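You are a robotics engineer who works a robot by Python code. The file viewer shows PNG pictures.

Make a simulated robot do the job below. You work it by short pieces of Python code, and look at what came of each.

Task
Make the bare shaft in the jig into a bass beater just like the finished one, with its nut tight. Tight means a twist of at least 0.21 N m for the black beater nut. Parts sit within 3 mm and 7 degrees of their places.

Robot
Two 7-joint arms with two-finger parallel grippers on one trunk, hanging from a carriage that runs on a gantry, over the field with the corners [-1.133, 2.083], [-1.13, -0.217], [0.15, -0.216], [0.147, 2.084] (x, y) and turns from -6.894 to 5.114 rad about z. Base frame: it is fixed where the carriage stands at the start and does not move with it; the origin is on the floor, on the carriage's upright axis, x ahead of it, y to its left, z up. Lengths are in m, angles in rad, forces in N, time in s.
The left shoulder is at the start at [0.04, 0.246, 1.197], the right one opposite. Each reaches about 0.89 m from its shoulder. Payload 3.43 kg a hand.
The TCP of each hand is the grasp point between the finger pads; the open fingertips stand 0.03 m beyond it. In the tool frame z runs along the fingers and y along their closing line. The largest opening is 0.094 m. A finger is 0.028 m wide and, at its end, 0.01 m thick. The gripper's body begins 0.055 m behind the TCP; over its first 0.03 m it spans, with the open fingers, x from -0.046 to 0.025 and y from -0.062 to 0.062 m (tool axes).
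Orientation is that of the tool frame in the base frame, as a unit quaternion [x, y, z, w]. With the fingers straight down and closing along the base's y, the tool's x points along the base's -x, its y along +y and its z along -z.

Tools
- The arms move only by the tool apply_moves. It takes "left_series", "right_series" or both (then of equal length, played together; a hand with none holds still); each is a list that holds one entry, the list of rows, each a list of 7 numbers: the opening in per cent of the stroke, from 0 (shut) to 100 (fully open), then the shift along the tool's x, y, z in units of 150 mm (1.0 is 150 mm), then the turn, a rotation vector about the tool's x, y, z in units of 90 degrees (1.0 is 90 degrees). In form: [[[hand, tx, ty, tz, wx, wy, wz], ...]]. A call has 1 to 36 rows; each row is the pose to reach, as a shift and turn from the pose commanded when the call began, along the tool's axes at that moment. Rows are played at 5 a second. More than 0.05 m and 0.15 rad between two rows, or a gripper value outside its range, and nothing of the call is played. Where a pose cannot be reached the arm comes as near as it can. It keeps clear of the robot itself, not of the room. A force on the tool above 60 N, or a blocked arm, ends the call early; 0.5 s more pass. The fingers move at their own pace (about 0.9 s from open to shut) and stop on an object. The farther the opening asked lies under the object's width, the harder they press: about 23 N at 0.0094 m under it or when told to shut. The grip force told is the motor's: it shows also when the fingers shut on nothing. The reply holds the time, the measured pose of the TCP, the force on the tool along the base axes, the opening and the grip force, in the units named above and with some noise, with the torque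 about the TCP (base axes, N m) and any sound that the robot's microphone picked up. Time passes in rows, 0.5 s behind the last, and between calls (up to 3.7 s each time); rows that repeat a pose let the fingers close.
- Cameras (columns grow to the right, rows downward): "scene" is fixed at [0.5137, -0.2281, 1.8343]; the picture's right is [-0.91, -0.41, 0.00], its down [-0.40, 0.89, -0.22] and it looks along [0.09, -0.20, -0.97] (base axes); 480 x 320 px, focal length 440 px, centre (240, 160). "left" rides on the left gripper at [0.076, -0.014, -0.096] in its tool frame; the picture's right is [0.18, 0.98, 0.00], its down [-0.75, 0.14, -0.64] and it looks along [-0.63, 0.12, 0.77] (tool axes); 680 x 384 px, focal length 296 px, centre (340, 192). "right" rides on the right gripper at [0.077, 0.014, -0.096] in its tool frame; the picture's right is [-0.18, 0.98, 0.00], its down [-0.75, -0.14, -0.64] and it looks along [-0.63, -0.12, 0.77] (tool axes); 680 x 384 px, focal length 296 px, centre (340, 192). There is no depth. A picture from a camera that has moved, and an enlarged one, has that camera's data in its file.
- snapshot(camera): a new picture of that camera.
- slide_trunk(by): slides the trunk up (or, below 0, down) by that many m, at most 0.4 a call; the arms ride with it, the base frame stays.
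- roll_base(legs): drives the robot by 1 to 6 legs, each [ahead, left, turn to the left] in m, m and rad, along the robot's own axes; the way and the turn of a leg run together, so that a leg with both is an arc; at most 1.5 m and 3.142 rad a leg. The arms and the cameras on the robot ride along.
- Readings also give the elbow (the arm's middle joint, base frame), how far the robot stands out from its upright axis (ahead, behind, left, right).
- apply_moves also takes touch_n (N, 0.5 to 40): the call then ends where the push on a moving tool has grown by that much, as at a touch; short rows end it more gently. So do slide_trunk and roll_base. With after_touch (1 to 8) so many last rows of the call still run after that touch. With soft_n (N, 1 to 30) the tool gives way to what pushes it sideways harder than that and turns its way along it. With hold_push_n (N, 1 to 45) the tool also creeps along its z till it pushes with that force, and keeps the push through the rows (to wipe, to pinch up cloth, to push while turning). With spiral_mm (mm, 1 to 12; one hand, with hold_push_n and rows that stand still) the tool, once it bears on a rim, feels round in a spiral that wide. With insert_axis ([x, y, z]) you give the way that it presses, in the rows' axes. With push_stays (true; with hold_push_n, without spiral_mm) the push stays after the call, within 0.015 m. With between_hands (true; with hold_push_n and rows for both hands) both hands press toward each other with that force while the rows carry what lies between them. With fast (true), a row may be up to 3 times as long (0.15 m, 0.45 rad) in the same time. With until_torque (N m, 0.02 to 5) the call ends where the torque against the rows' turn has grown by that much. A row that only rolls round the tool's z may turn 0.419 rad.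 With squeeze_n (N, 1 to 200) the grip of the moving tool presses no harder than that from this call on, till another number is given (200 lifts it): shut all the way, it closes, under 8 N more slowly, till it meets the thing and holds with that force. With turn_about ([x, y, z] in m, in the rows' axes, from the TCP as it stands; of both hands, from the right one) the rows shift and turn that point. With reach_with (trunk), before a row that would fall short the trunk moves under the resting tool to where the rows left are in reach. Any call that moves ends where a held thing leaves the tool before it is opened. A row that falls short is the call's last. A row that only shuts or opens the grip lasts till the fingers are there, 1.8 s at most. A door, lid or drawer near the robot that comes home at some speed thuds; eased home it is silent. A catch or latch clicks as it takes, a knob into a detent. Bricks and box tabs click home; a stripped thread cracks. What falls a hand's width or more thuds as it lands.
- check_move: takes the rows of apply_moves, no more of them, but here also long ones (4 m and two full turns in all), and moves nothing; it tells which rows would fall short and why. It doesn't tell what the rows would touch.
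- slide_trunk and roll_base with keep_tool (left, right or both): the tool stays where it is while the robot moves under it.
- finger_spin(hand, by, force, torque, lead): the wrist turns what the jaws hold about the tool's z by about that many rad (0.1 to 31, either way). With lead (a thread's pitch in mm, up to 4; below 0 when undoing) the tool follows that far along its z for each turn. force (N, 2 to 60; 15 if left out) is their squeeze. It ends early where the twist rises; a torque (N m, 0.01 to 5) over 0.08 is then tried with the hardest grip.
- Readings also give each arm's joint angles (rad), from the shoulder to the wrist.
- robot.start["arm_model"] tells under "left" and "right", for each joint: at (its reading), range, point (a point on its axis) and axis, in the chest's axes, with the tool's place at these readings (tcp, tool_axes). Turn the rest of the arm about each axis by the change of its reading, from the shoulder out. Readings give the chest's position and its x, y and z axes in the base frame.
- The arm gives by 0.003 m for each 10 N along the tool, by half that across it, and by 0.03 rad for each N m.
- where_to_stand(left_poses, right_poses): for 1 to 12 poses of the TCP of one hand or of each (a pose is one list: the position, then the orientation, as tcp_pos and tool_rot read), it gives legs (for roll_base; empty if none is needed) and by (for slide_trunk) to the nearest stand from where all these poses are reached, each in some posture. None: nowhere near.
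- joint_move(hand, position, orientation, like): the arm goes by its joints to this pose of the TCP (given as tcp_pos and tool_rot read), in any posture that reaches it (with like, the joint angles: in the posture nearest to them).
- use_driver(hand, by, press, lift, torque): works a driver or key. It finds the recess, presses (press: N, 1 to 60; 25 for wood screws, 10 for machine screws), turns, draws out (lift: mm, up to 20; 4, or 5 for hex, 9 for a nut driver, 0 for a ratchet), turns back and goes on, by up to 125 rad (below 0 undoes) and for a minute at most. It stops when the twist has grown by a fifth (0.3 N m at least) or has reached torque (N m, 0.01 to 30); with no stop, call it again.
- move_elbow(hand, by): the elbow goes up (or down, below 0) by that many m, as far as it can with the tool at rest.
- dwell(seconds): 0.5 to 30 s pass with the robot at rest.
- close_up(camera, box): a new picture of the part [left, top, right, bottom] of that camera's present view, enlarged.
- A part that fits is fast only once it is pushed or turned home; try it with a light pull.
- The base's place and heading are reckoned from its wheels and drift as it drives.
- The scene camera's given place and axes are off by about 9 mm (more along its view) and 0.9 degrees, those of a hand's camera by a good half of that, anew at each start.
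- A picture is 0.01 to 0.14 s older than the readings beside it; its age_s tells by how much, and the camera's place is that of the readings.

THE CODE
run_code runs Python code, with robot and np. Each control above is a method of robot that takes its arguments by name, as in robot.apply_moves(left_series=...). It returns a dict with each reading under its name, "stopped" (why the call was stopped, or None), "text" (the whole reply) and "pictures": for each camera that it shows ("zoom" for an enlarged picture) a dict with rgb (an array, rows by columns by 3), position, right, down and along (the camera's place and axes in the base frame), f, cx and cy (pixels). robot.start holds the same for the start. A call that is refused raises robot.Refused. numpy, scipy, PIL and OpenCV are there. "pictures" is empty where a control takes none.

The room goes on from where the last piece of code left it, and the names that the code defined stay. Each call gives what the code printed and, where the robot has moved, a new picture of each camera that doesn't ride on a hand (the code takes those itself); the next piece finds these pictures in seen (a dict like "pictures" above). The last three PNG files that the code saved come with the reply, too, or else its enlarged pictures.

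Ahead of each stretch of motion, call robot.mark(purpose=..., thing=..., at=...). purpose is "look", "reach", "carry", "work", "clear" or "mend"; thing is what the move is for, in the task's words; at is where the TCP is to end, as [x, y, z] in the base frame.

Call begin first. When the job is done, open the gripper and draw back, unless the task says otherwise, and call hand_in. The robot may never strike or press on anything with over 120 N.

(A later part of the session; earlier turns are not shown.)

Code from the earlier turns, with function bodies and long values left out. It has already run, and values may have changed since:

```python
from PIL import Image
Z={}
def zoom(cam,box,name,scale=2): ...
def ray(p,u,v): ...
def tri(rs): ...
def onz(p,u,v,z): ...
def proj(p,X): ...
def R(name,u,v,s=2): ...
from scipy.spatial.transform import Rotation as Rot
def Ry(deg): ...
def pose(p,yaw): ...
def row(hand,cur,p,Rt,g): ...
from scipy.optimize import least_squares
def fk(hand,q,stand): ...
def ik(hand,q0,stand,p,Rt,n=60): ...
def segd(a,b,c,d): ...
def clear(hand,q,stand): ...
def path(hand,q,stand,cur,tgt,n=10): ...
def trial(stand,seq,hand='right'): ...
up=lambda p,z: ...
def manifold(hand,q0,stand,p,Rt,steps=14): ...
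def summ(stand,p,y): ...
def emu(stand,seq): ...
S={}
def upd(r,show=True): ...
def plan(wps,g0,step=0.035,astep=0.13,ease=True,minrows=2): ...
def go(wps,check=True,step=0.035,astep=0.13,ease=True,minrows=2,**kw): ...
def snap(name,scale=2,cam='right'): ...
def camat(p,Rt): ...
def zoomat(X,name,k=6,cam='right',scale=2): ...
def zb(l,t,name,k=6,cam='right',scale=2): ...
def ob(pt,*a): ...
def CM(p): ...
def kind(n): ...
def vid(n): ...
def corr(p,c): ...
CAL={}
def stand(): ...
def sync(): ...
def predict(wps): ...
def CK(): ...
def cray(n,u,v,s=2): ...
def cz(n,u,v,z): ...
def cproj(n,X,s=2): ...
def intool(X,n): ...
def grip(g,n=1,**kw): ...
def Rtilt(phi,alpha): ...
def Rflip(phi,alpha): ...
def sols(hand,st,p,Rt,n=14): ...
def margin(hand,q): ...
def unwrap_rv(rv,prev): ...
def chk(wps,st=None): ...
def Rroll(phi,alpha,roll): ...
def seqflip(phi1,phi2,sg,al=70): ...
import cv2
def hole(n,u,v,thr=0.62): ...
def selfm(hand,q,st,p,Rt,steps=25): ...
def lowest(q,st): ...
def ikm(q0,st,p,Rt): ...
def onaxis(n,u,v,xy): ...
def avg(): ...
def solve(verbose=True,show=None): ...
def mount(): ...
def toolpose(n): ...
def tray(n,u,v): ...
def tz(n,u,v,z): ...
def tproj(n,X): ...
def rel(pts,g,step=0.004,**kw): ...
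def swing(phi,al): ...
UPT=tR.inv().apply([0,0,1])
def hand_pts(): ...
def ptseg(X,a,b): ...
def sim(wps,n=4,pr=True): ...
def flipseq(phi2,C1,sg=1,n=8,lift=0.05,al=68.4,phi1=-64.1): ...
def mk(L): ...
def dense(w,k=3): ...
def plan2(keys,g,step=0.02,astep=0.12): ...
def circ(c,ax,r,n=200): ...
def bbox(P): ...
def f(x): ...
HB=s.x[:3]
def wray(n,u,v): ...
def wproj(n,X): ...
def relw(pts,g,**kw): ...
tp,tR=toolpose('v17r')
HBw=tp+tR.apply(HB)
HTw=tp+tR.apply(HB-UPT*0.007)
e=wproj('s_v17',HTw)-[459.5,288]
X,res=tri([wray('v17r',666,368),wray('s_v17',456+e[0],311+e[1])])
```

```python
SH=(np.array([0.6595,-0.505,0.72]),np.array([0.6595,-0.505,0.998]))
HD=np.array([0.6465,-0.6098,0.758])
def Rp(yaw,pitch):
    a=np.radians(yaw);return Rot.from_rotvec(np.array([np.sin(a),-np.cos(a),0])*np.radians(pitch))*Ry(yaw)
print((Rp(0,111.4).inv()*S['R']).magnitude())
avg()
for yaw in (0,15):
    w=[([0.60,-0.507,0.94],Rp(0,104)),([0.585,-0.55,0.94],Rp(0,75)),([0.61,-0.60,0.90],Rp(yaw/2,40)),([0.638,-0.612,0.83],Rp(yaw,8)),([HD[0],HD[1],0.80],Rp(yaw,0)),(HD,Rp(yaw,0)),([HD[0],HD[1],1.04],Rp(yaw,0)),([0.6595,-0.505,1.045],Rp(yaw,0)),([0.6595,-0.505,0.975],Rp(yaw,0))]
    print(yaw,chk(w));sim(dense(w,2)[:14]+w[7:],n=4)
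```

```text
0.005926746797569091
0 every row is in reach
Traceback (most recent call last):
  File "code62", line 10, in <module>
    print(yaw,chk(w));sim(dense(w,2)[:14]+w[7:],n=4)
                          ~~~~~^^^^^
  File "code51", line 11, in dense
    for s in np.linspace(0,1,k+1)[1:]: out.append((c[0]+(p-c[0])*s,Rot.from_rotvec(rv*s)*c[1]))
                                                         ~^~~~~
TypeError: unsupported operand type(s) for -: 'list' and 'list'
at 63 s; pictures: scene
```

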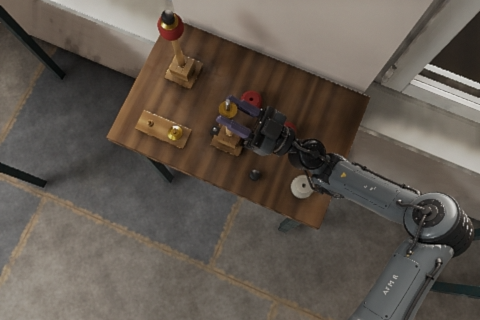

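```python
def A_(w): return [(np.array(p,float),Rt) for p,Rt in w]
for yaw in (0,15):
    w=A_([([0.60,-0.507,0.94],Rp(0,104)),([0.575,-0.55,0.94],Rp(0,75)),([0.605,-0.605,0.90],Rp(yaw/2,40)),([0.638,-0.614,0.83],Rp(yaw,8)),([HD[0],HD[1],0.80],Rp(yaw,0)),(HD,Rp(yaw,0)),([HD[0],HD[1],1.04],Rp(yaw,0)),([0.6595,-0.505,1.045],Rp(yaw,0)),([0.6595,-0.505,0.975],Rp(yaw,0))])
    print(yaw,chk(w));sim(dense(w,2)[:14]+w[7:],n=4)
```

```text
0 every row is in reach
[ 0.622 -0.506  0.937] e0.000 [ 1.3  2.4 -2.2  1.8  1.2  0.2  1.7] m0.19 low0.05 arm0.14 hand: shaft 0.026 fin 0.188 z 0.791 [ 0.2  -0.42  1.07]
[ 0.6   -0.507  0.94 ] e0.000 [ 1.2  2.4 -2.2  1.8  1.2  0.2  1.7] m0.12 low0.06 arm0.16 hand: shaft 0.034 fin 0.208 z 0.801 [ 0.18 -0.41  1.09]
[ 0.587 -0.528  0.94 ] e0.000 [ 1.   2.5 -2.1  1.8  1.   0.2  1.8] m0.05 low0.12 arm0.18 hand: shaft 0.034 fin 0.215 z 0.831 [ 0.18 -0.39  1.15]
[ 0.575 -0.55   0.94 ] e0.000 [ 0.7  2.5 -2.   1.8  1.   0.3  2. ] m0.04 low0.18 arm0.17 hand: shaft 0.043 fin 0.221 z 0.856 [ 0.22 -0.37  1.21]
[ 0.59  -0.578  0.92 ] e0.000 [ 0.5  2.5 -1.9  1.7  0.8  0.4  2.1] m0.09 low0.22 arm0.14 hand: shaft 0.041 fin 0.203 z 0.873 [ 0.27 -0.36  1.24]
[ 0.605 -0.605  0.9  ] e0.000 [ 0.3  2.4 -1.8  1.5  0.6  0.6  2.3] m0.18 low0.25 arm0.10 hand: shaft 0.058 fin 0.190 z 0.868 [ 0.33 -0.35  1.24]
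[ 0.621 -0.609  0.865] e0.000 [ 0.1  2.3 -1.6  1.4  0.5  0.7  2.3] m0.27 low0.24 arm0.06 hand: shaft 0.048 fin 0.179 z 0.832 [ 0.39 -0.35  1.23]
[ 0.638 -0.614  0.83 ] e0.000 [-0.2  2.2 -1.5  1.2  0.3  0.9  2.4] m0.39 low0.22 arm0.04 hand: shaft 0.049 fin 0.150 z 0.798 [ 0.45 -0.35  1.19]
[ 0.642 -0.612  0.815] e0.000 [-0.3  2.1 -1.4  1.1  0.3  0.9  2.4] m0.42 low0.21 arm0.04 hand: shaft 0.050 fin 0.141 z 0.784 [ 0.46 -0.34  1.18]
[ 0.646 -0.61   0.8  ] e0.000 [-0.4  2.1 -1.3  1.1  0.3  1.   2.4] m0.45 low0.19 arm0.03 hand: shaft 0.046 fin 0.134 z 0.770 [ 0.48 -0.34  1.16]
[ 0.646 -0.61   0.779] e0.000 [-0.4  2.1 -1.3  1.1  0.3  0.9  2.4] m0.49 low0.17 arm0.03 hand: shaft 0.046 fin 0.134 z 0.749 [ 0.48 -0.35  1.15]
[ 0.646 -0.61   0.758] e0.000 [-0.4  2.  -1.2  1.1  0.2  0.9  2.4] m0.52 low0.15 arm0.02 hand: shaft 0.046 fin 0.134 z 0.728 [ 0.48 -0.35  1.14]
[ 0.646 -0.61   0.899] e0.000 [-0.3  2.2 -1.4  1.1  0.3  1.1  2.4] m0.32 low0.29 arm0.05 hand: shaft 0.046 fin 0.134 z 0.869 [ 0.46 -0.33  1.21]
[ 0.646 -0.61   1.04 ] e0.000 [-0.1  2.3 -1.4  0.9  0.3  1.5  2.4] m0.23 low0.36 arm0.14 hand: shaft 0.059 fin 0.159 z 1.010 [ 0.44 -0.32  1.23]
[ 0.66  -0.505  1.045] e0.014 [-0.2  2.5 -1.4  1.1  0.8  1.4  2.9] m0.05 low0.36 arm0.15 hand: shaft 0.033 fin 0.164 z 1.015 [ 0.44 -0.27  1.27]
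[ 0.66  -0.505  0.975] e0.014 [-0.4  2.5 -1.5  1.2  0.9  1.1  2.9] m0.05 low0.36 arm0.08 hand: shaft 0.030 fin 0.139 z 0.945 [ 0.48 -0.25  1.26]
15 every row is in reach
[ 0.622 -0.506  0.937] e0.000 [ 1.3  2.4 -2.2  1.8  1.2  0.2  1.7] m0.19 low0.05 arm0.14 hand: shaft 0.026 fin 0.188 z 0.791 [ 0.2  -0.42  1.07]
[ 0.6   -0.507  0.94 ] e0.000 [ 1.2  2.4 -2.2  1.8  1.2  0.2  1.7] m0.12 low0.06 arm0.16 hand: shaft 0.034 fin 0.208 z 0.801 [ 0.18 -0.41  1.09]
[ 0.587 -0.528  0.94 ] e0.000 [ 1.   2.5 -2.1  1.8  1.   0.2  1.8] m0.05 low0.12 arm0.18 hand: shaft 0.034 fin 0.215 z 0.831 [ 0.18 -0.39  1.15]
[ 0.575 -0.55   0.94 ] e0.000 [ 0.7  2.5 -2.   1.8  1.   0.3  2. ] m0.04 low0.18 arm0.17 hand: shaft 0.043 fin 0.221 z 0.856 [ 0.22 -0.37  1.21]
[ 0.59  -0.578  0.92 ] e0.000 [ 0.5  2.5 -1.9  1.6  0.8  0.4  2.1] m0.11 low0.22 arm0.14 hand: shaft 0.042 fin 0.200 z 0.873 [ 0.27 -0.36  1.23]
[ 0.605 -0.605  0.9  ] e0.000 [ 0.4  2.3 -1.8  1.4  0.7  0.7  2.2] m0.22 low0.25 arm0.11 hand: shaft 0.056 fin 0.186 z 0.868 [ 0.33 -0.37  1.23]
[ 0.621 -0.609  0.865] e0.000 [ 0.1  2.3 -1.7  1.3  0.6  0.8  2.2] m0.32 low0.24 arm0.07 hand: shaft 0.048 fin 0.172 z 0.832 [ 0.39 -0.36  1.21]
[ 0.638 -0.614  0.83 ] e0.000 [-0.2  2.2 -1.5  1.1  0.5  0.9  2.2] m0.41 low0.22 arm0.05 hand: shaft 0.041 fin 0.139 z 0.798 [ 0.45 -0.35  1.18]
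[ 0.642 -0.612  0.815] e0.000 [-0.3  2.1 -1.4  1.1  0.4  0.9  2.2] m0.43 low0.21 arm0.04 hand: shaft 0.039 fin 0.131 z 0.784 [ 0.47 -0.34  1.17]
[ 0.646 -0.61   0.8  ] e0.000 [-0.4  2.1 -1.3  1.1  0.4  1.   2.2] m0.45 low0.19 arm0.04 hand: shaft 0.038 fin 0.122 z 0.770 [ 0.48 -0.34  1.16]
[ 0.646 -0.61   0.779] e0.000 [-0.5  2.1 -1.3  1.1  0.4  0.9  2.2] m0.49 low0.17 arm0.03 hand: shaft 0.038 fin 0.122 z 0.749 [ 0.48 -0.34  1.15]
[ 0.646 -0.61   0.758] e0.000 [-0.5  2.  -1.3  1.1  0.4  0.9  2.2] m0.52 low0.15 arm0.03 hand: shaft 0.038 fin 0.122 z 0.728 [ 0.49 -0.35  1.13]
[ 0.646 -0.61   0.899] e0.000 [-0.3  2.2 -1.4  1.1  0.4  1.1  2.2] m0.32 low0.29 arm0.05 hand: shaft 0.038 fin 0.122 z 0.869 [ 0.46 -0.33  1.2 ]
[ 0.646 -0.61   1.04 ] e0.000 [-0.1  2.3 -1.4  0.8  0.4  1.5  2.2] m0.24 low0.36 arm0.14 hand: shaft 0.057 fin 0.149 z 1.010 [ 0.44 -0.32  1.23]
[ 0.66  -0.505  1.045] e0.014 [-0.2  2.5 -1.4  1.1  0.8  1.4  2.6] m0.05 low0.36 arm0.15 hand: shaft 0.033 fin 0.161 z 1.015 [ 0.44 -0.27  1.28]
[ 0.66  -0.505  0.975] e0.000 [-0.6  2.5 -1.6  1.2  1.2  0.9  2.9] m0.05 low0.36 arm0.08 hand: shaft 0.030 fin 0.136 z 0.945 [ 0.51 -0.23  1.24]
at 63 s; pictures: scene
```

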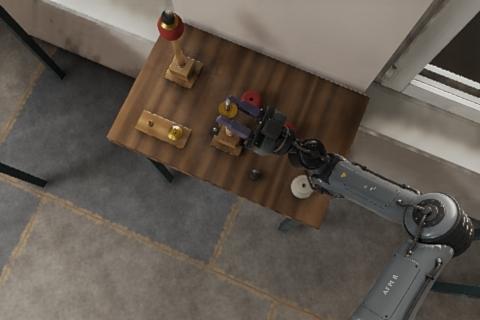

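```python
robot.mark(purpose='clear',thing='lower brass washer',at=[0.60,-0.507,0.94])
r=upd(robot.apply_moves(right_series=[[[70,0,0,0,0,0,0]]]));S['g']=70;avg()
zb(227,92,'v20r',k=3)
robot.mark(purpose='reach',thing='big red beater head',at=[0.6445,-0.61,0.757])
r=go([([0.60,-0.507,0.938],Rp(0,104),78),([0.575,-0.55,0.935],Rp(0,75),80),([0.595,-0.603,0.89],Rp(3,42),80),([0.628,-0.611,0.825],Rp(5,16),80)],step=0.03,astep=0.12)
print(sync());CK()
snap('v21');zoomat([0.6465,-0.6098,0.75],'v21h',k=3)
```

```text
stopped: None t 64.0
 tcp [ 0.6444 -0.5051  0.9332] ypr [-179.3   -68.81  179.38] F [-0.8, 0.1, -0.7] T [0.01, -0.03, 0.01] w 0.066 ff 0.0
 q [1.384, 2.309, -2.257, 1.721, 1.211, 0.162, 1.655] elbow [0.2163, -0.4248, 1.0425] chest [0.1458, 0.1112, 1.0255] base [0.1429, 0.1132, 0.448]
 > right joints allow a turn about the tool's z of: [1.571, -4.712]
v20r 3.00 times; it has an f, cx and cy of its own (384, 680, 3) 888.6 340.0 300.0
16 rows
stopped: None t 67.6
 tcp [ 0.6279 -0.6122  0.8216] ypr [  4.49 -16.01   0.18] F [0.3, 0.4, -0.5] T [-0.01, -0.01, 0.02] w 0.0741 ff 0.1
 q [-0.138, 2.176, -1.595, 1.236, 0.59, 0.747, 2.384] elbow [0.4375, -0.3543, 1.1909] chest [0.1456, 0.1108, 1.0217] base [0.1429, 0.1132, 0.448]
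 > right joints allow a turn about the tool's z of: [1.92, -5.934]
(array([ 0.6279, -0.6127,  0.8229]), array([  4.43, -16.04,   0.09]))
{'fore': 0.112, 'm5': 0.113, 'm6': 0.065, 'box': 0.051, 'wall': 0.115}
v21h 3.00 times; it has an f, cx and cy of its own (384, 680, 3) 888.6 337.0 450.0
at 68 s; pictures: scene, v20r.png, v21.png, v21h.png
```

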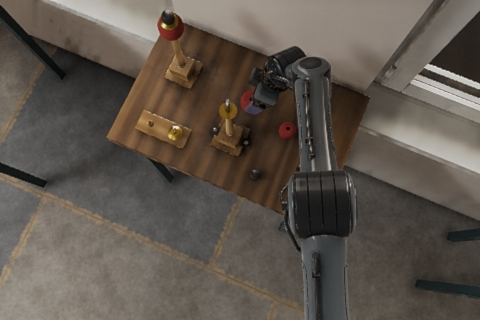

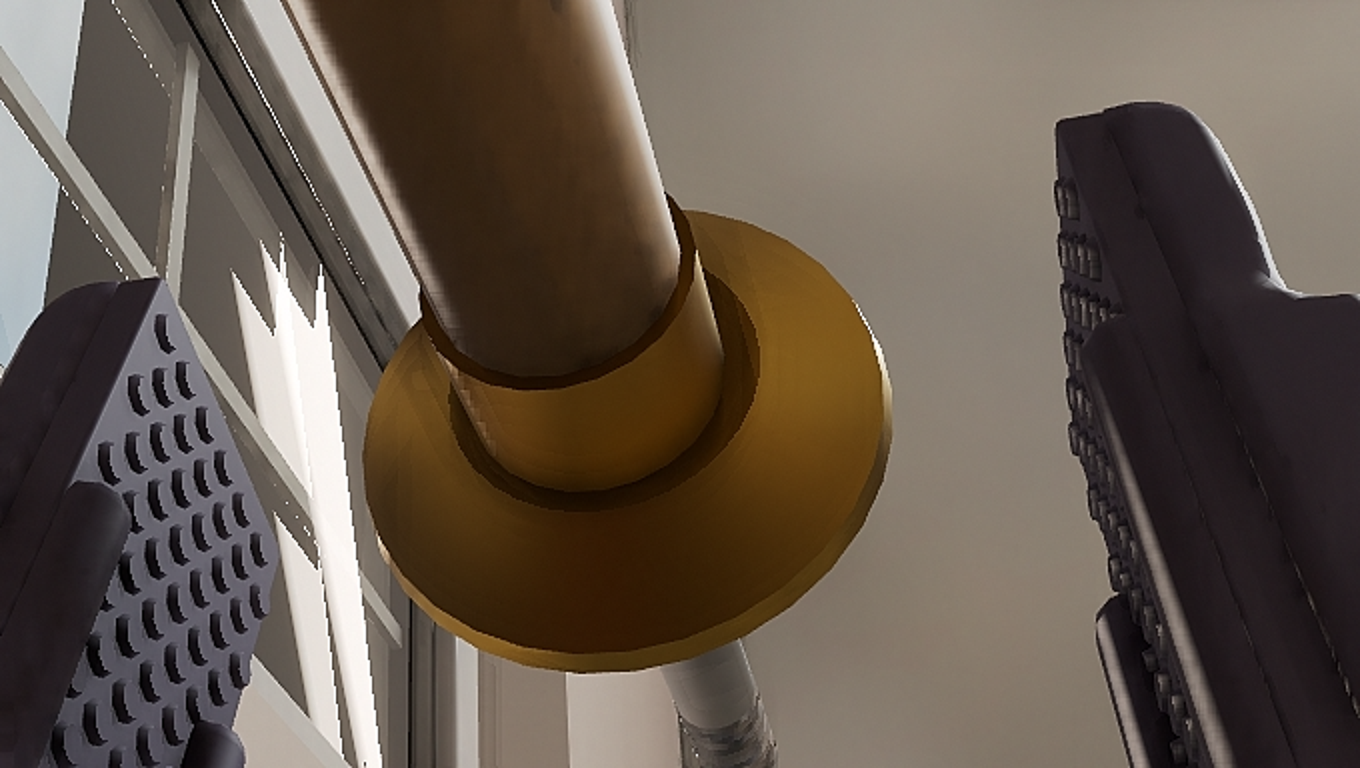

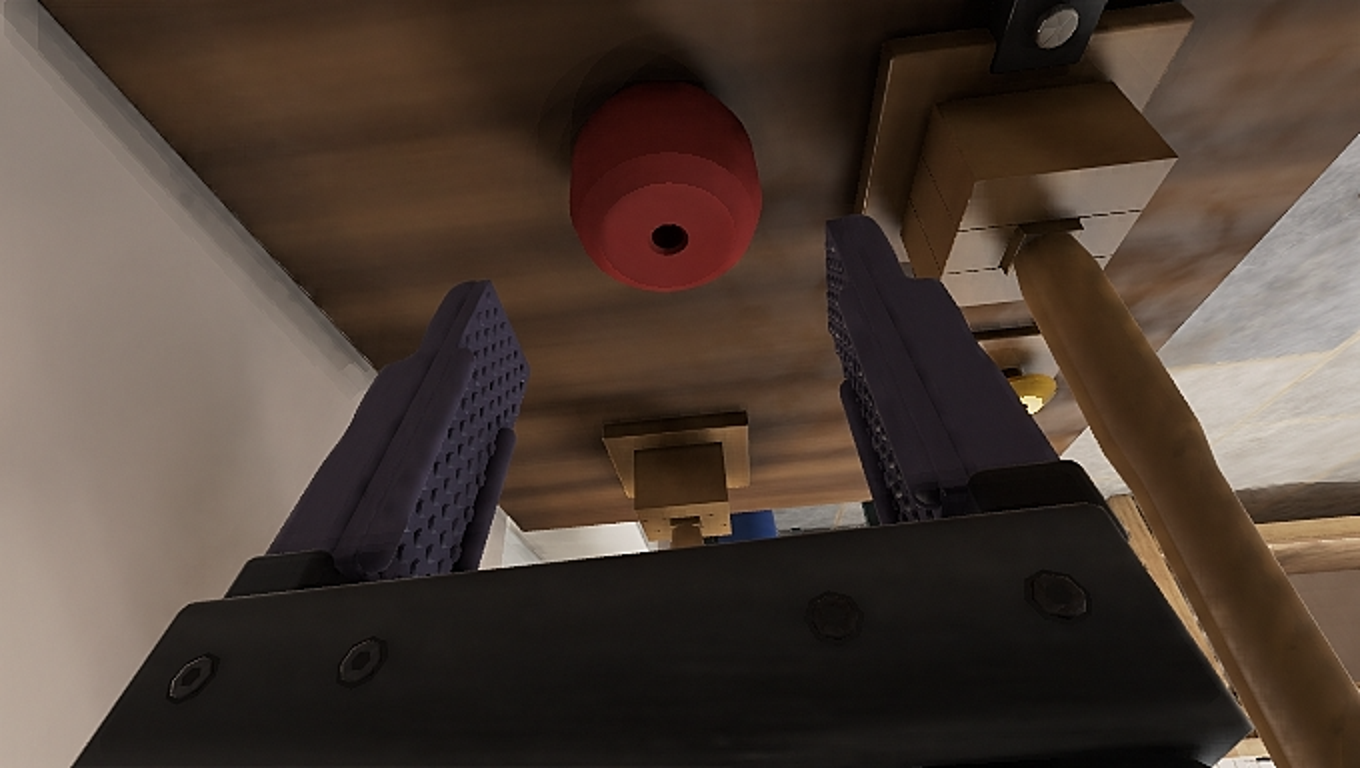

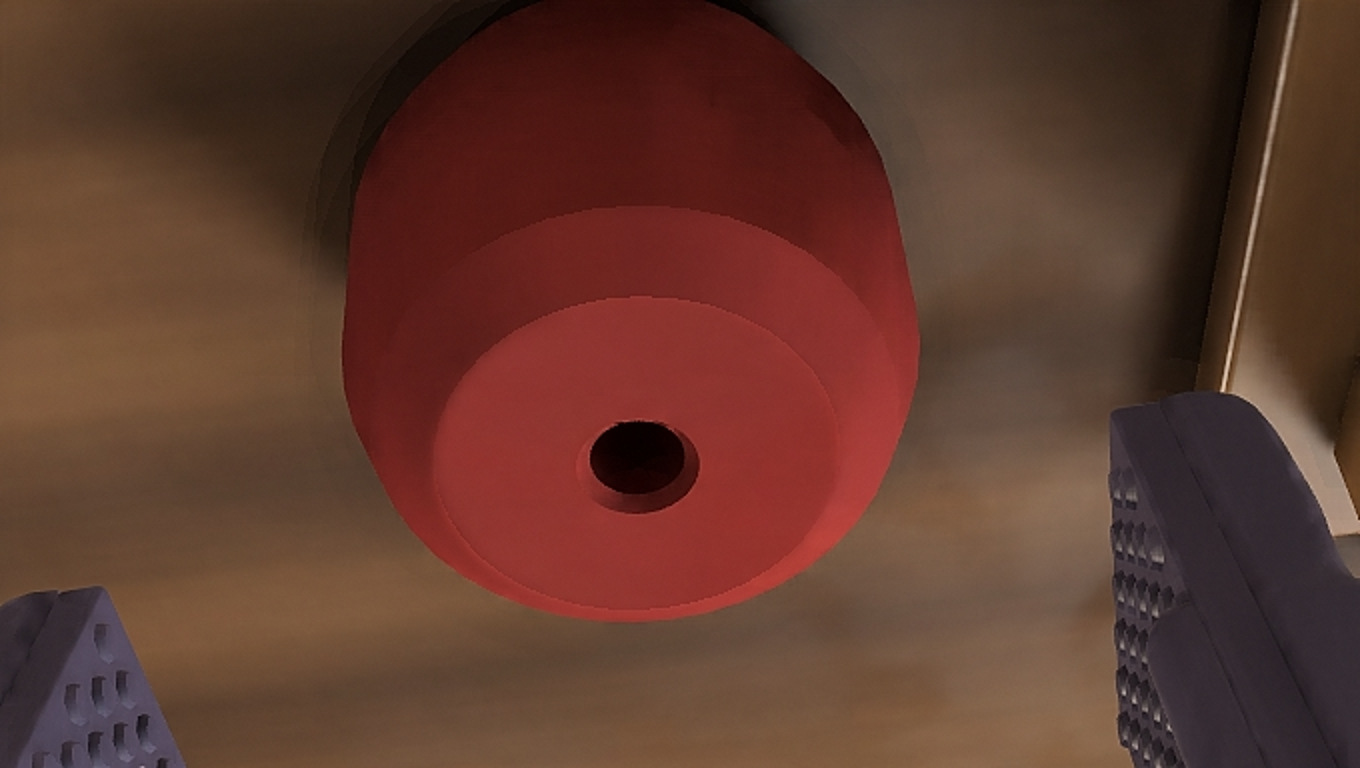

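```python
zb(440,0,'v21j',k=3)
ob('red',('v21h',638,467));ob('bolt1',('v21',1058,29));ob('bt',('v21',1178,156));ob('bb',('v21',1112,81));ob('s1t',('v21',1143,210))
solve(show=['red','collar','peg1','cup1','nut2'])
Rr=CAL['P']['red']
def wz(n,u,v,z):
    o,d=wray(n,u,v);return o+d*(z-o[2])/d[2]
print('top flat dia',np.linalg.norm(wz('v21h',433,460,Rr[2])-wz('v21h',841,460,Rr[2])),'max dia',np.linalg.norm(wz('v21h',342,350,Rr[2]-0.014)-wz('v21h',920,350,Rr[2]-0.014)),'chamfer',np.linalg.norm(wz('v21h',576,467,Rr[2])-wz('v21h',700,467,Rr[2])),'bore',np.linalg.norm(wz('v21h',590,457,Rr[2]-0.001)-wz('v21h',685,457,Rr[2]-0.001)))
# finished beater
F,res=tri([wray('s_fin6',390,180),wray('v15fin',778,618)]);print('fin nut top',F,res)
def ring(c,r,n=120):
    t=np.linspace(0,2*np.pi,n);return np.array(c)+r*np.c_[np.cos(t),np.sin(t),0*t]
def overlay(n,rings,out):
    im=cv2.resize(Z[n]['rgb'],None,fx=2,fy=2,interpolation=cv2.INTER_CUBIC).copy()
    for c,r in rings: cv2.polylines(im,[np.round(wproj(n,ring(c,r))).astype(np.int32)],True,(0,255,0),1)
    Image.fromarray(im).save(out)
z0=0.9315;hh=Rr[2]-0.7212
overlay('v1z',[([F[0],F[1],z],r) for z,r in [(z0,0.011),(z0+0.007,0.019),(z0+0.007+hh*0.33,0.028),(z0+0.007+hh*0.67,0.028),(z0+0.007+hh,0.019)]],'ov.png');print(hh)
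```

```text
v21j 3.00 times; it has an f, cx and cy of its own (384, 680, 3) 888.6 -299.0 576.0
cost 29.90243629020055 right mount [ 0.0041 -0.0013  0.0064  0.0009 -0.0017  0.0011] sd [0.0003 0.0005 0.0008 0.0018 0.0017 0.0011] tool [ 0.0135 -0.0135  0.0295  0.0007]
collar [ 0.659  -0.5049  0.9315] [0.0013 0.0007 0.0014]
cup1 [ 0.7938 -0.4551  0.7456] [0.0004 0.0004 0.0007]
nut2 [ 0.5611 -0.4363  0.7394] [0.0005 0.0005 0.001 ]
peg1 [ 0.7936 -0.455   0.7506] [0.0004 0.0004 0.0007]
red [ 0.6465 -0.6101  0.7625] [0.0008 0.0006 0.0011]
big residuals []
top flat dia 0.038204543600341145 max dia 0.05628519943515975 chamfer 0.011660777569920549 bore 0.008948839950162372
fin nut top [ 0.8489 -0.6253  1.0069] [0.0001, 0.0001]
0.04127188571039264
at 68 s; pictures: v21j.png, ov.png
```

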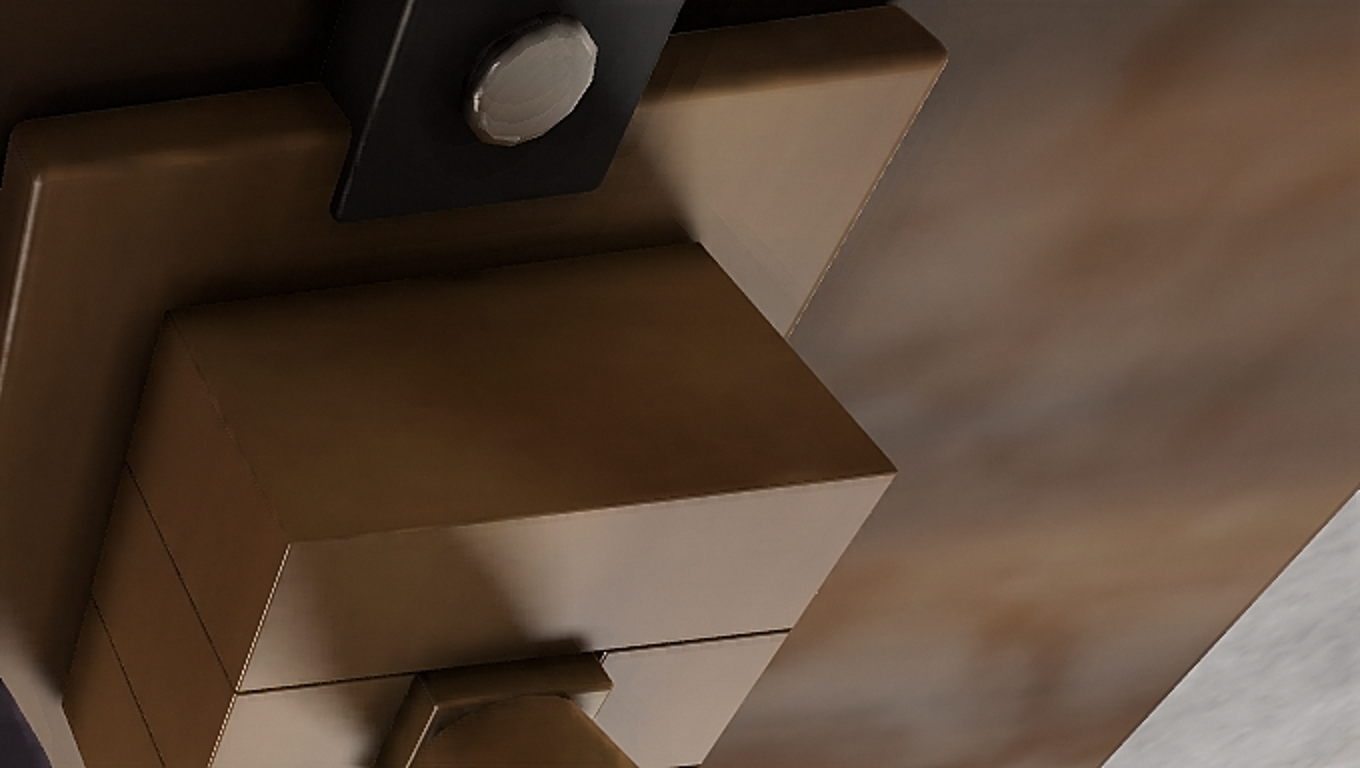

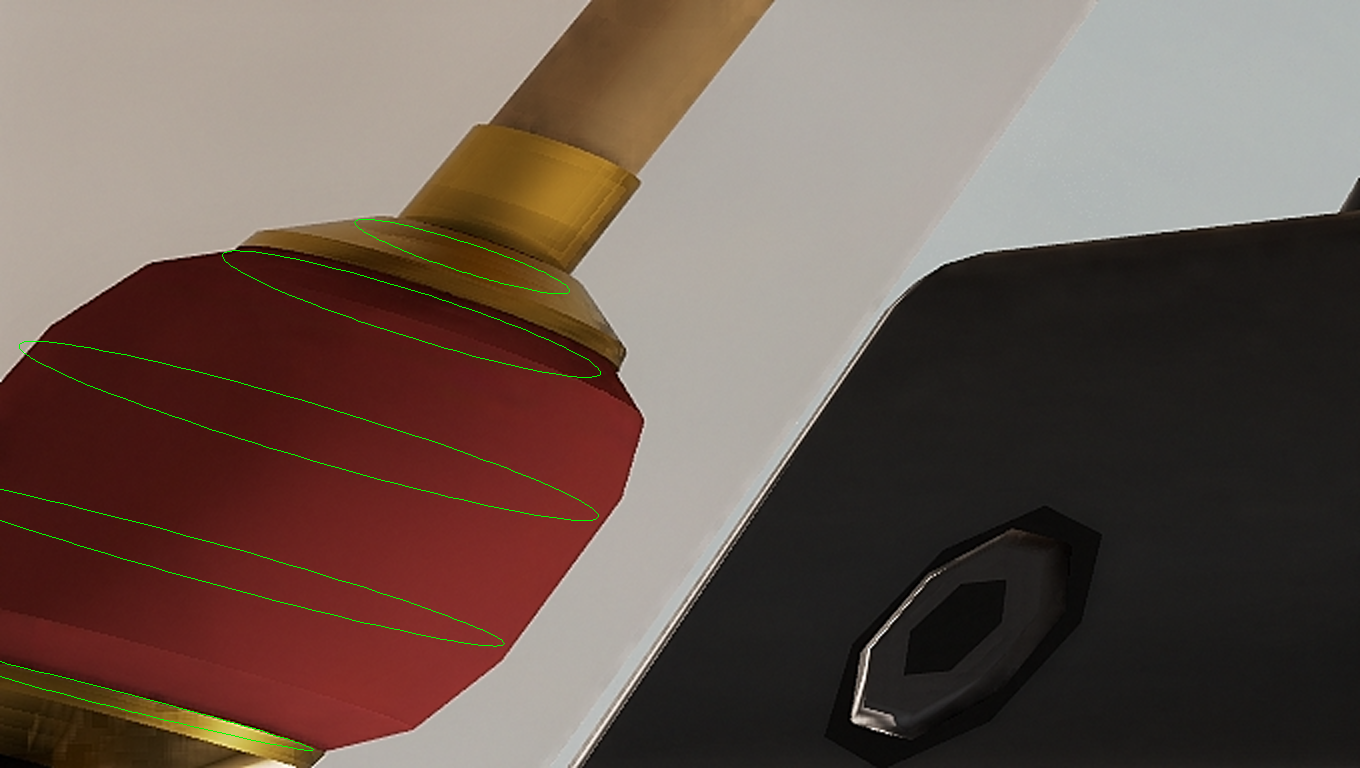

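```python
avg();tp,tR=toolpose('v21h');print(tp,S['p'])
S['p']=(tp+S['p'])/2
RH=Rp(5,12);HC=np.array([Rr[0],Rr[1],0.742]);OH=np.array([0,0,0.016])
G=HC-RH.apply(OH);print(G)
w=[(G+[-0.003,0,0.03],RH),(G,RH)];sim(w)
r=go([(w[0][0],RH,76),(G,RH,74)],step=0.016)
print(sync());CK()
zb(205,92,'v22h',k=2.4)
```

```text
[ 0.6282 -0.6119  0.8235] [ 0.6279 -0.6124  0.8223]
[ 0.6432 -0.6104  0.7577]
[ 0.64  -0.61   0.788] e0.000 [-0.2  2.1 -1.5  1.2  0.5  0.8  2.4] m0.45 low0.18 arm0.04 hand: shaft 0.043 fin 0.149 z 0.755 [ 0.46 -0.35  1.16]
[ 0.643 -0.61   0.758] e0.000 [-0.3  2.1 -1.4  1.2  0.5  0.7  2.4] m0.51 low0.15 arm0.04 hand: shaft 0.044 fin 0.146 z 0.725 [ 0.46 -0.36  1.15]
6 rows
stopped: None t 69.4
 tcp [ 0.6441 -0.6088  0.7597] ypr [  5.55 -12.07  -0.13] F [0.2, -0.3, 0.8] T [0.0, 0.01, -0.03] w 0.0711 ff 0.0
 q [-0.272, 2.058, -1.445, 1.162, 0.482, 0.733, 2.34] elbow [0.4607, -0.3613, 1.1475] chest [0.1456, 0.1107, 1.0217] base [0.1429, 0.1132, 0.448]
 > right joints allow a turn about the tool's z of: [1.92, -5.934]
(array([ 0.6432, -0.6089,  0.7601]), array([  5.64, -11.95,  -0.08]))
{'fore': 0.071, 'm5': 0.077, 'm6': 0.046, 'box': 0.04, 'wall': 0.12}
v22h 2.40 times; it has an f, cx and cy of its own (384, 680, 3) 710.9 324.4 240.0
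at 69 s; pictures: scene, v22h.png
```

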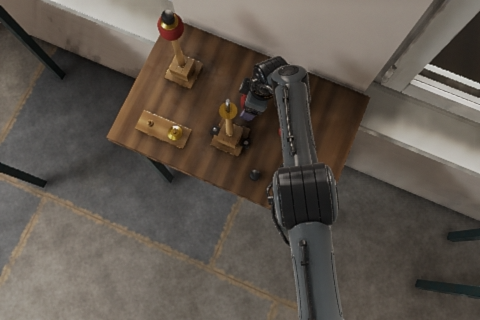

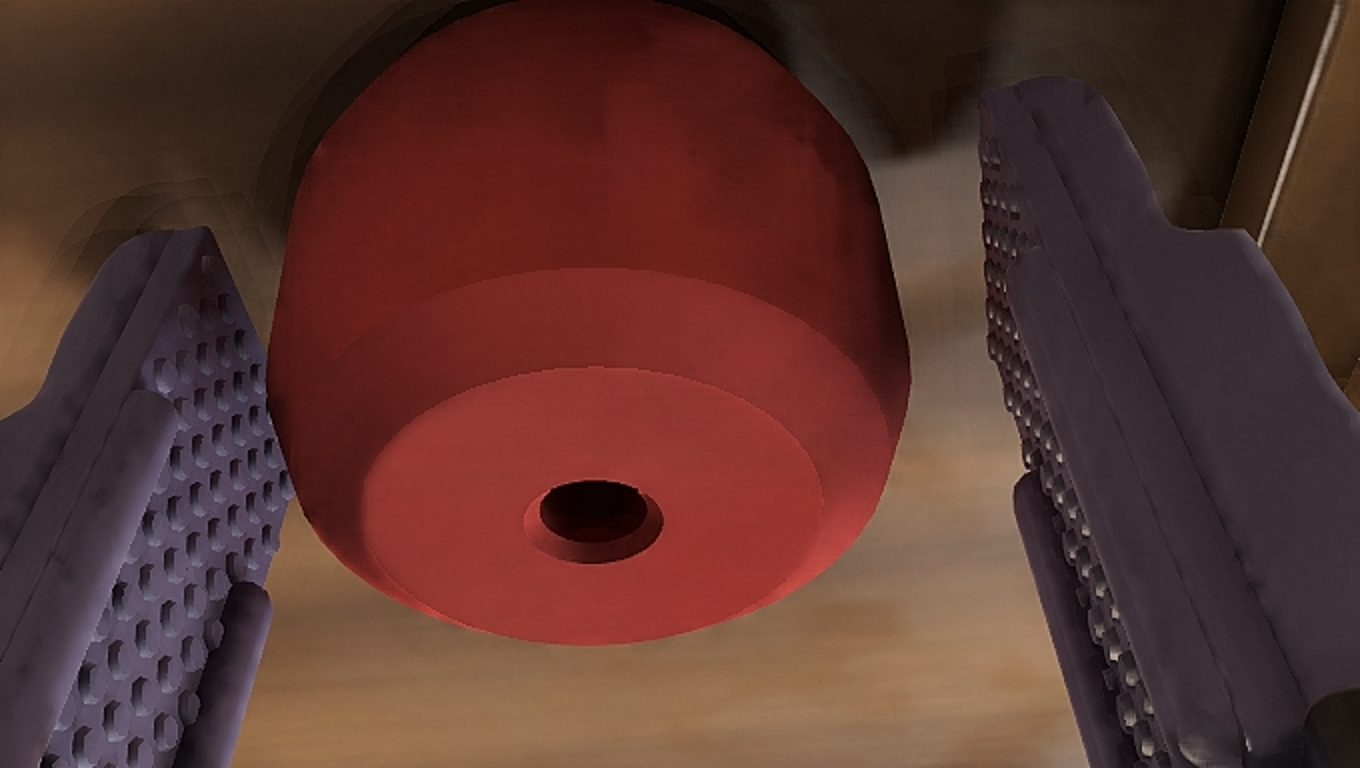

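```python
r=upd(robot.apply_moves(right_series=[[[0,0,0,0,0,0,0]]],squeeze_n=14));S['g']=0
print(sync())
zb(205,80,'v23h',k=2.4)
```

```text
stopped: None t 70.6
 tcp [ 0.644  -0.6088  0.7597] ypr [  5.55 -11.95  -0.12] F [-1.1, 0.2, -0.9] T [0.01, 0.03, -0.01] w 0.0537 ff 13.0
 q [-0.272, 2.058, -1.445, 1.162, 0.482, 0.733, 2.339] elbow [0.4607, -0.3613, 1.1475] chest [0.1455, 0.1107, 1.0217] base [0.1429, 0.1132, 0.448]
 > right joints allow a turn about the tool's z of: [1.92, -5.934]
(array([ 0.6431, -0.6089,  0.7601]), array([  5.64, -11.94,  -0.09]))
v23h 2.40 times; it has an f, cx and cy of its own (384, 680, 3) 710.9 324.4 268.8
at 71 s; pictures: scene, v23h.png
```

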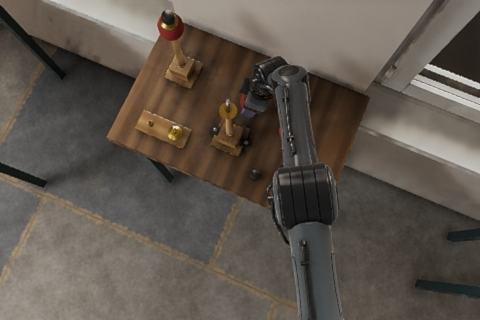

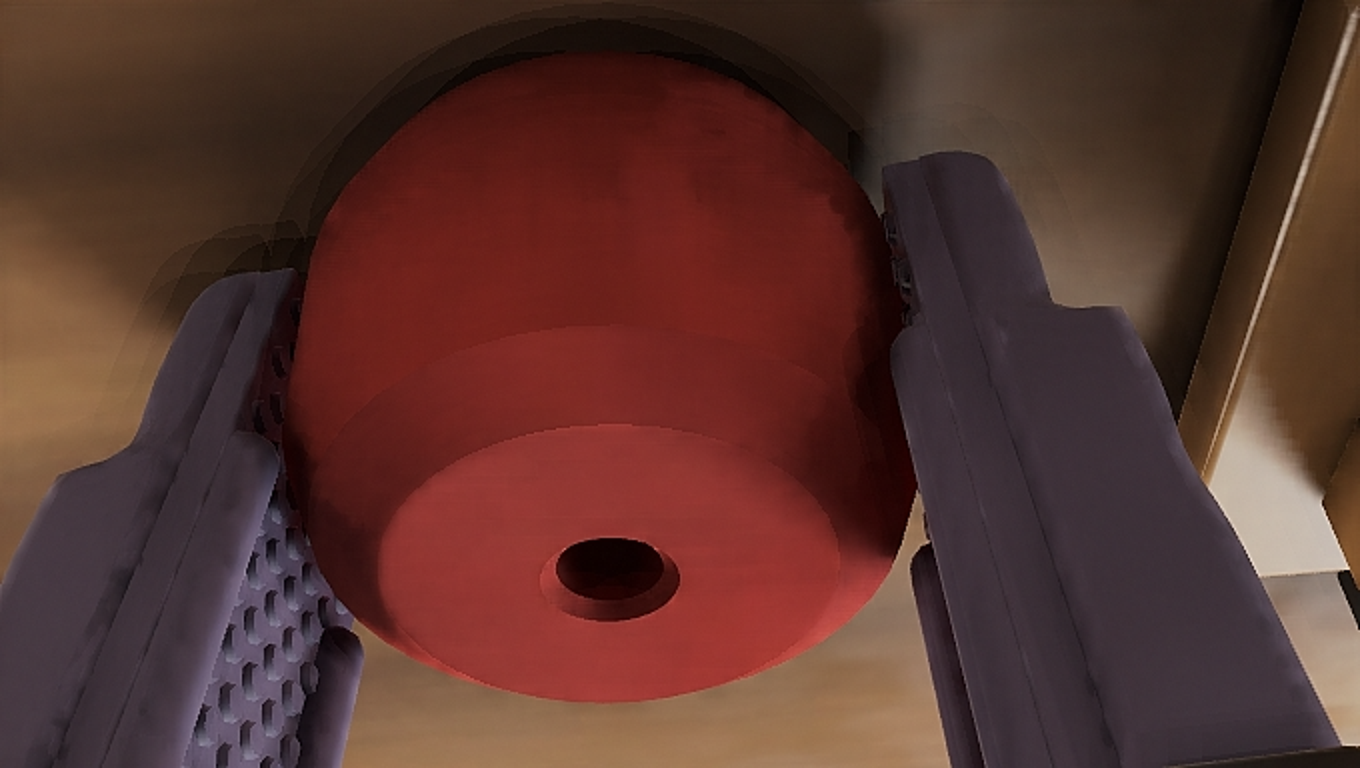

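```python
avg();RH=S['R'];UPH=RH.inv().apply([0,0,1])
def f(x):
    c=x[:3]
    return np.r_[bbox(tproj('v23h',circ(c,UPH,0.0191)))-[379,423,840,703],bbox(tproj('v23h',circ(c,UPH,0.00583)))-[540,537,680,621],c[1]/0.0003]
s=least_squares(f,[0,0,0.0,],x_scale=0.001);HT=s.x;print(HT,s.fun.round(1),'world',S['p']+RH.apply(HT))
HBot=HT-UPH*0.0413;print('bottom in tool',HBot)
RODT=np.array([0.659,-0.5053,0.998])
Gt=RODT-RH.apply(HBot);print(Gt)
w=A_([(S['p']+[-0.002,-0.002,0.06],RH),([0.642,-0.61,0.98],RH),(Gt+[-0.008,-0.07,0.012],RH),(Gt+[0,0,0.005],RH),(Gt+[0,0,-0.06],RH)])
print(chk(w));sim(dense(w,2))
```

```text
[-0.0037 -0.0001 -0.0017] [-0.9  0.7  0.1 -0.7  0.5  0.   0.4 -0.2 -0.4] world [ 0.6468 -0.6087  0.7624]
bottom in tool [ 0.0048 -0.0001  0.0387]
[ 0.6557 -0.5055  1.0368]
every row is in reach
[ 0.643 -0.61   0.79 ] e0.000 [-0.2  2.1 -1.5  1.2  0.5  0.8  2.4] m0.45 low0.18 arm0.04 hand: shaft 0.043 fin 0.146 z 0.758 [ 0.45 -0.35  1.17]
[ 0.642 -0.611  0.82 ] e0.000 [-0.2  2.2 -1.5  1.2  0.5  0.8  2.4] m0.40 low0.21 arm0.04 hand: shaft 0.043 fin 0.148 z 0.788 [ 0.45 -0.35  1.18]
[ 0.642 -0.61   0.9  ] e0.000 [-0.1  2.3 -1.5  1.2  0.5  1.   2.4] m0.29 low0.29 arm0.05 hand: shaft 0.043 fin 0.147 z 0.868 [ 0.43 -0.33  1.22]
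[ 0.642 -0.61   0.98 ] e0.000 [-0.   2.4 -1.5  1.1  0.5  1.1  2.5] m0.21 low0.36 arm0.11 hand: shaft 0.056 fin 0.152 z 0.948 [ 0.41 -0.32  1.24]
[ 0.645 -0.593  1.014] e0.000 [-0.   2.4 -1.5  1.1  0.5  1.2  2.5] m0.14 low0.36 arm0.13 hand: shaft 0.039 fin 0.157 z 0.982 [ 0.41 -0.31  1.26]
[ 0.648 -0.575  1.049] e0.000 [-0.   2.5 -1.5  1.1  0.5  1.2  2.5] m0.08 low0.36 arm0.16 hand: shaft 0.030 fin 0.156 z 1.017 [ 0.4  -0.3   1.27]
[ 0.652 -0.54   1.045] e0.000 [-0.2  2.5 -1.6  1.2  1.   1.1  2.9] m0.04 low0.36 arm0.15 hand: shaft 0.013 fin 0.158 z 1.013 [ 0.43 -0.27  1.28]
[ 0.656 -0.505  1.042] e0.020 [-0.2  2.5 -1.5  1.2  1.   1.2  2.9] m0.04 low0.36 arm0.15 hand: shaft 0.030 fin 0.167 z 1.010 [ 0.42 -0.27  1.28]
[ 0.656 -0.505  1.009] e0.019 [-0.2  2.5 -1.5  1.2  1.   1.1  2.9] m0.04 low0.36 arm0.12 hand: shaft 0.029 fin 0.162 z 0.977 [ 0.44 -0.27  1.27]
[ 0.656 -0.505  0.977] e0.019 [-0.3  2.5 -1.6  1.3  1.   0.9  2.9] m0.04 low0.36 arm0.09 hand: shaft 0.028 fin 0.153 z 0.945 [ 0.46 -0.26  1.27]
at 71 s; pictures: scene
```

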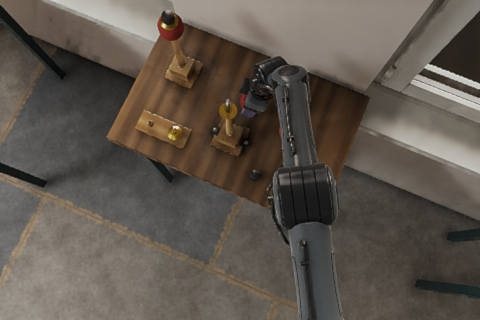

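```python
q0=np.array(S['r']['right_joint angles'])
for dz in (0,0.08,0.14):
    st=stand();st=(st[0],st[1],st[2],st[3]+dz)
    q=q0.copy();c=(S['p']+[0,0,dz],RH);print('dz',dz)
    for p,Rt in w[1:]:
        q,e=path('right',q,st,c,(p,Rt),8);c=(p,Rt);print('  ',p.round(3),'e%.3f'%e,q.round(2),'m%.2f'%margin('right',q))
    ms=manifold('right',q,st,Gt,RH,14);print('  manifold',[(m[[1,4,6]].round(1).tolist(),round(float(fk('right',m,st)[0][3][2]),2)) for m in ms[::2]])
```

```text
dz 0
   [ 0.642 -0.61   0.98 ] e0.000 [-0.05  2.35 -1.54  1.08  0.55  1.14  2.46] m0.21
   [ 0.648 -0.575  1.049] e0.000 [-0.04  2.49 -1.48  1.11  0.55  1.24  2.52] m0.08
   [ 0.656 -0.505  1.042] e0.020 [-0.16  2.53 -1.53  1.18  0.99  1.16  2.88] m0.04
   [ 0.656 -0.505  0.977] e0.019 [-0.33  2.53 -1.56  1.31  0.99  0.95  2.88] m0.04
  manifold []
dz 0.08
   [ 0.642 -0.61   0.98 ] e0.000 [-0.13  2.28 -1.54  1.16  0.54  0.96  2.41] m0.29
   [ 0.648 -0.575  1.049] e0.000 [-0.12  2.44 -1.51  1.25  0.55  1.04  2.47] m0.12
   [ 0.656 -0.505  1.042] e0.000 [-0.62  2.54 -1.74  1.35  1.33  0.61  2.94] m0.03
   [ 0.656 -0.505  0.977] e0.000 [-0.74  2.49 -1.66  1.44  1.25  0.48  2.84] m0.07
  manifold []
dz 0.14
   [ 0.642 -0.61   0.98 ] e0.000 [-0.19  2.2  -1.52  1.19  0.53  0.85  2.38] m0.37
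   [ 0.648 -0.575  1.049] e0.000 [-0.18  2.38 -1.5   1.31  0.54  0.9   2.43] m0.19
   [ 0.656 -0.505  1.042] e0.000 [-0.14  2.53 -1.35  1.59  0.27  0.8   2.31] m0.04
   [ 0.656 -0.505  0.977] e0.000 [-0.19  2.42 -1.33  1.61  0.26  0.67  2.28] m0.14
  manifold [([2.5, 1.4, 2.9], 1.32), ([2.5, 1.1, 2.8], 1.36), ([2.5, 0.9, 2.6], 1.39), ([2.5, 0.6, 2.5], 1.41), ([2.5, 0.3, 2.3], 1.42), ([2.5, -0.0, 2.1], 1.41), ([2.4, -0.3, 2.0], 1.4), ([2.4, -0.6, 1.8], 1.38), ([2.3, -0.9, 1.6], 1.35), ([2.2, -1.2, 1.5], 1.31), ([2.1, -1.4, 1.4], 1.27)]
at 71 s; pictures: none, as the robot has not moved
```

```python
robot.mark(purpose='carry',thing='big red beater head',at=[0.6557,-0.5055,0.977])
r=upd(robot.slide_trunk(by=0.14));avg()
if r['stopped'] is None:
    r=go([([0.642,-0.609,0.99],RH,0),(Gt+[-0.004,-0.068,0.012],RH,0)],step=0.025)
    print(sync());CK()
    snap('v24');zb(205,80,'v24h',k=2.4);zoomat(RODT+[0,0,-0.02],'v24r',k=4)
```

```text
stopped: None t 72.9
 tcp [ 0.6426 -0.6105  0.8983] ypr [  5.55 -11.95  -0.12] F [0.6, -0.2, 0.8] T [0.01, 0.03, 0.01] w 0.0537 ff 13.3
 q [-0.291, 2.059, -1.447, 1.161, 0.508, 0.726, 2.36] elbow [0.46, -0.3555, 1.2864] chest [0.1455, 0.1125, 1.1626] base [0.1429, 0.1132, 0.448]
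8 rows
stopped: None t 74.9
 tcp [ 0.6501 -0.5718  1.0502] ypr [  5.55 -11.95  -0.12] F [0.6, 0.2, 0.1] T [0.01, 0.0, 0.0] w 0.0537 ff 12.5
 q [-0.187, 2.384, -1.494, 1.309, 0.541, 0.904, 2.44] elbow [0.4379, -0.3064, 1.3836] chest [0.1457, 0.1125, 1.1625] base [0.1429, 0.1132, 0.448]
 > right joints allow a turn about the tool's z of: [1.745, -5.934]
(array([ 0.6509, -0.5722,  1.0511]), array([  5.52, -12.02,  -0.11]))
{'fore': 0.242, 'm5': 0.228, 'm6': 0.198, 'box': 0.164, 'wall': 0.16}
v24h 2.40 times; it has an f, cx and cy of its own (384, 680, 3) 710.9 324.4 268.8
v24r 4.00 times; it has an f, cx and cy of its own (384, 680, 3) 1184.8 -104.0 604.0
at 75 s; pictures: scene, v24.png, v24h.png, v24r.png
```

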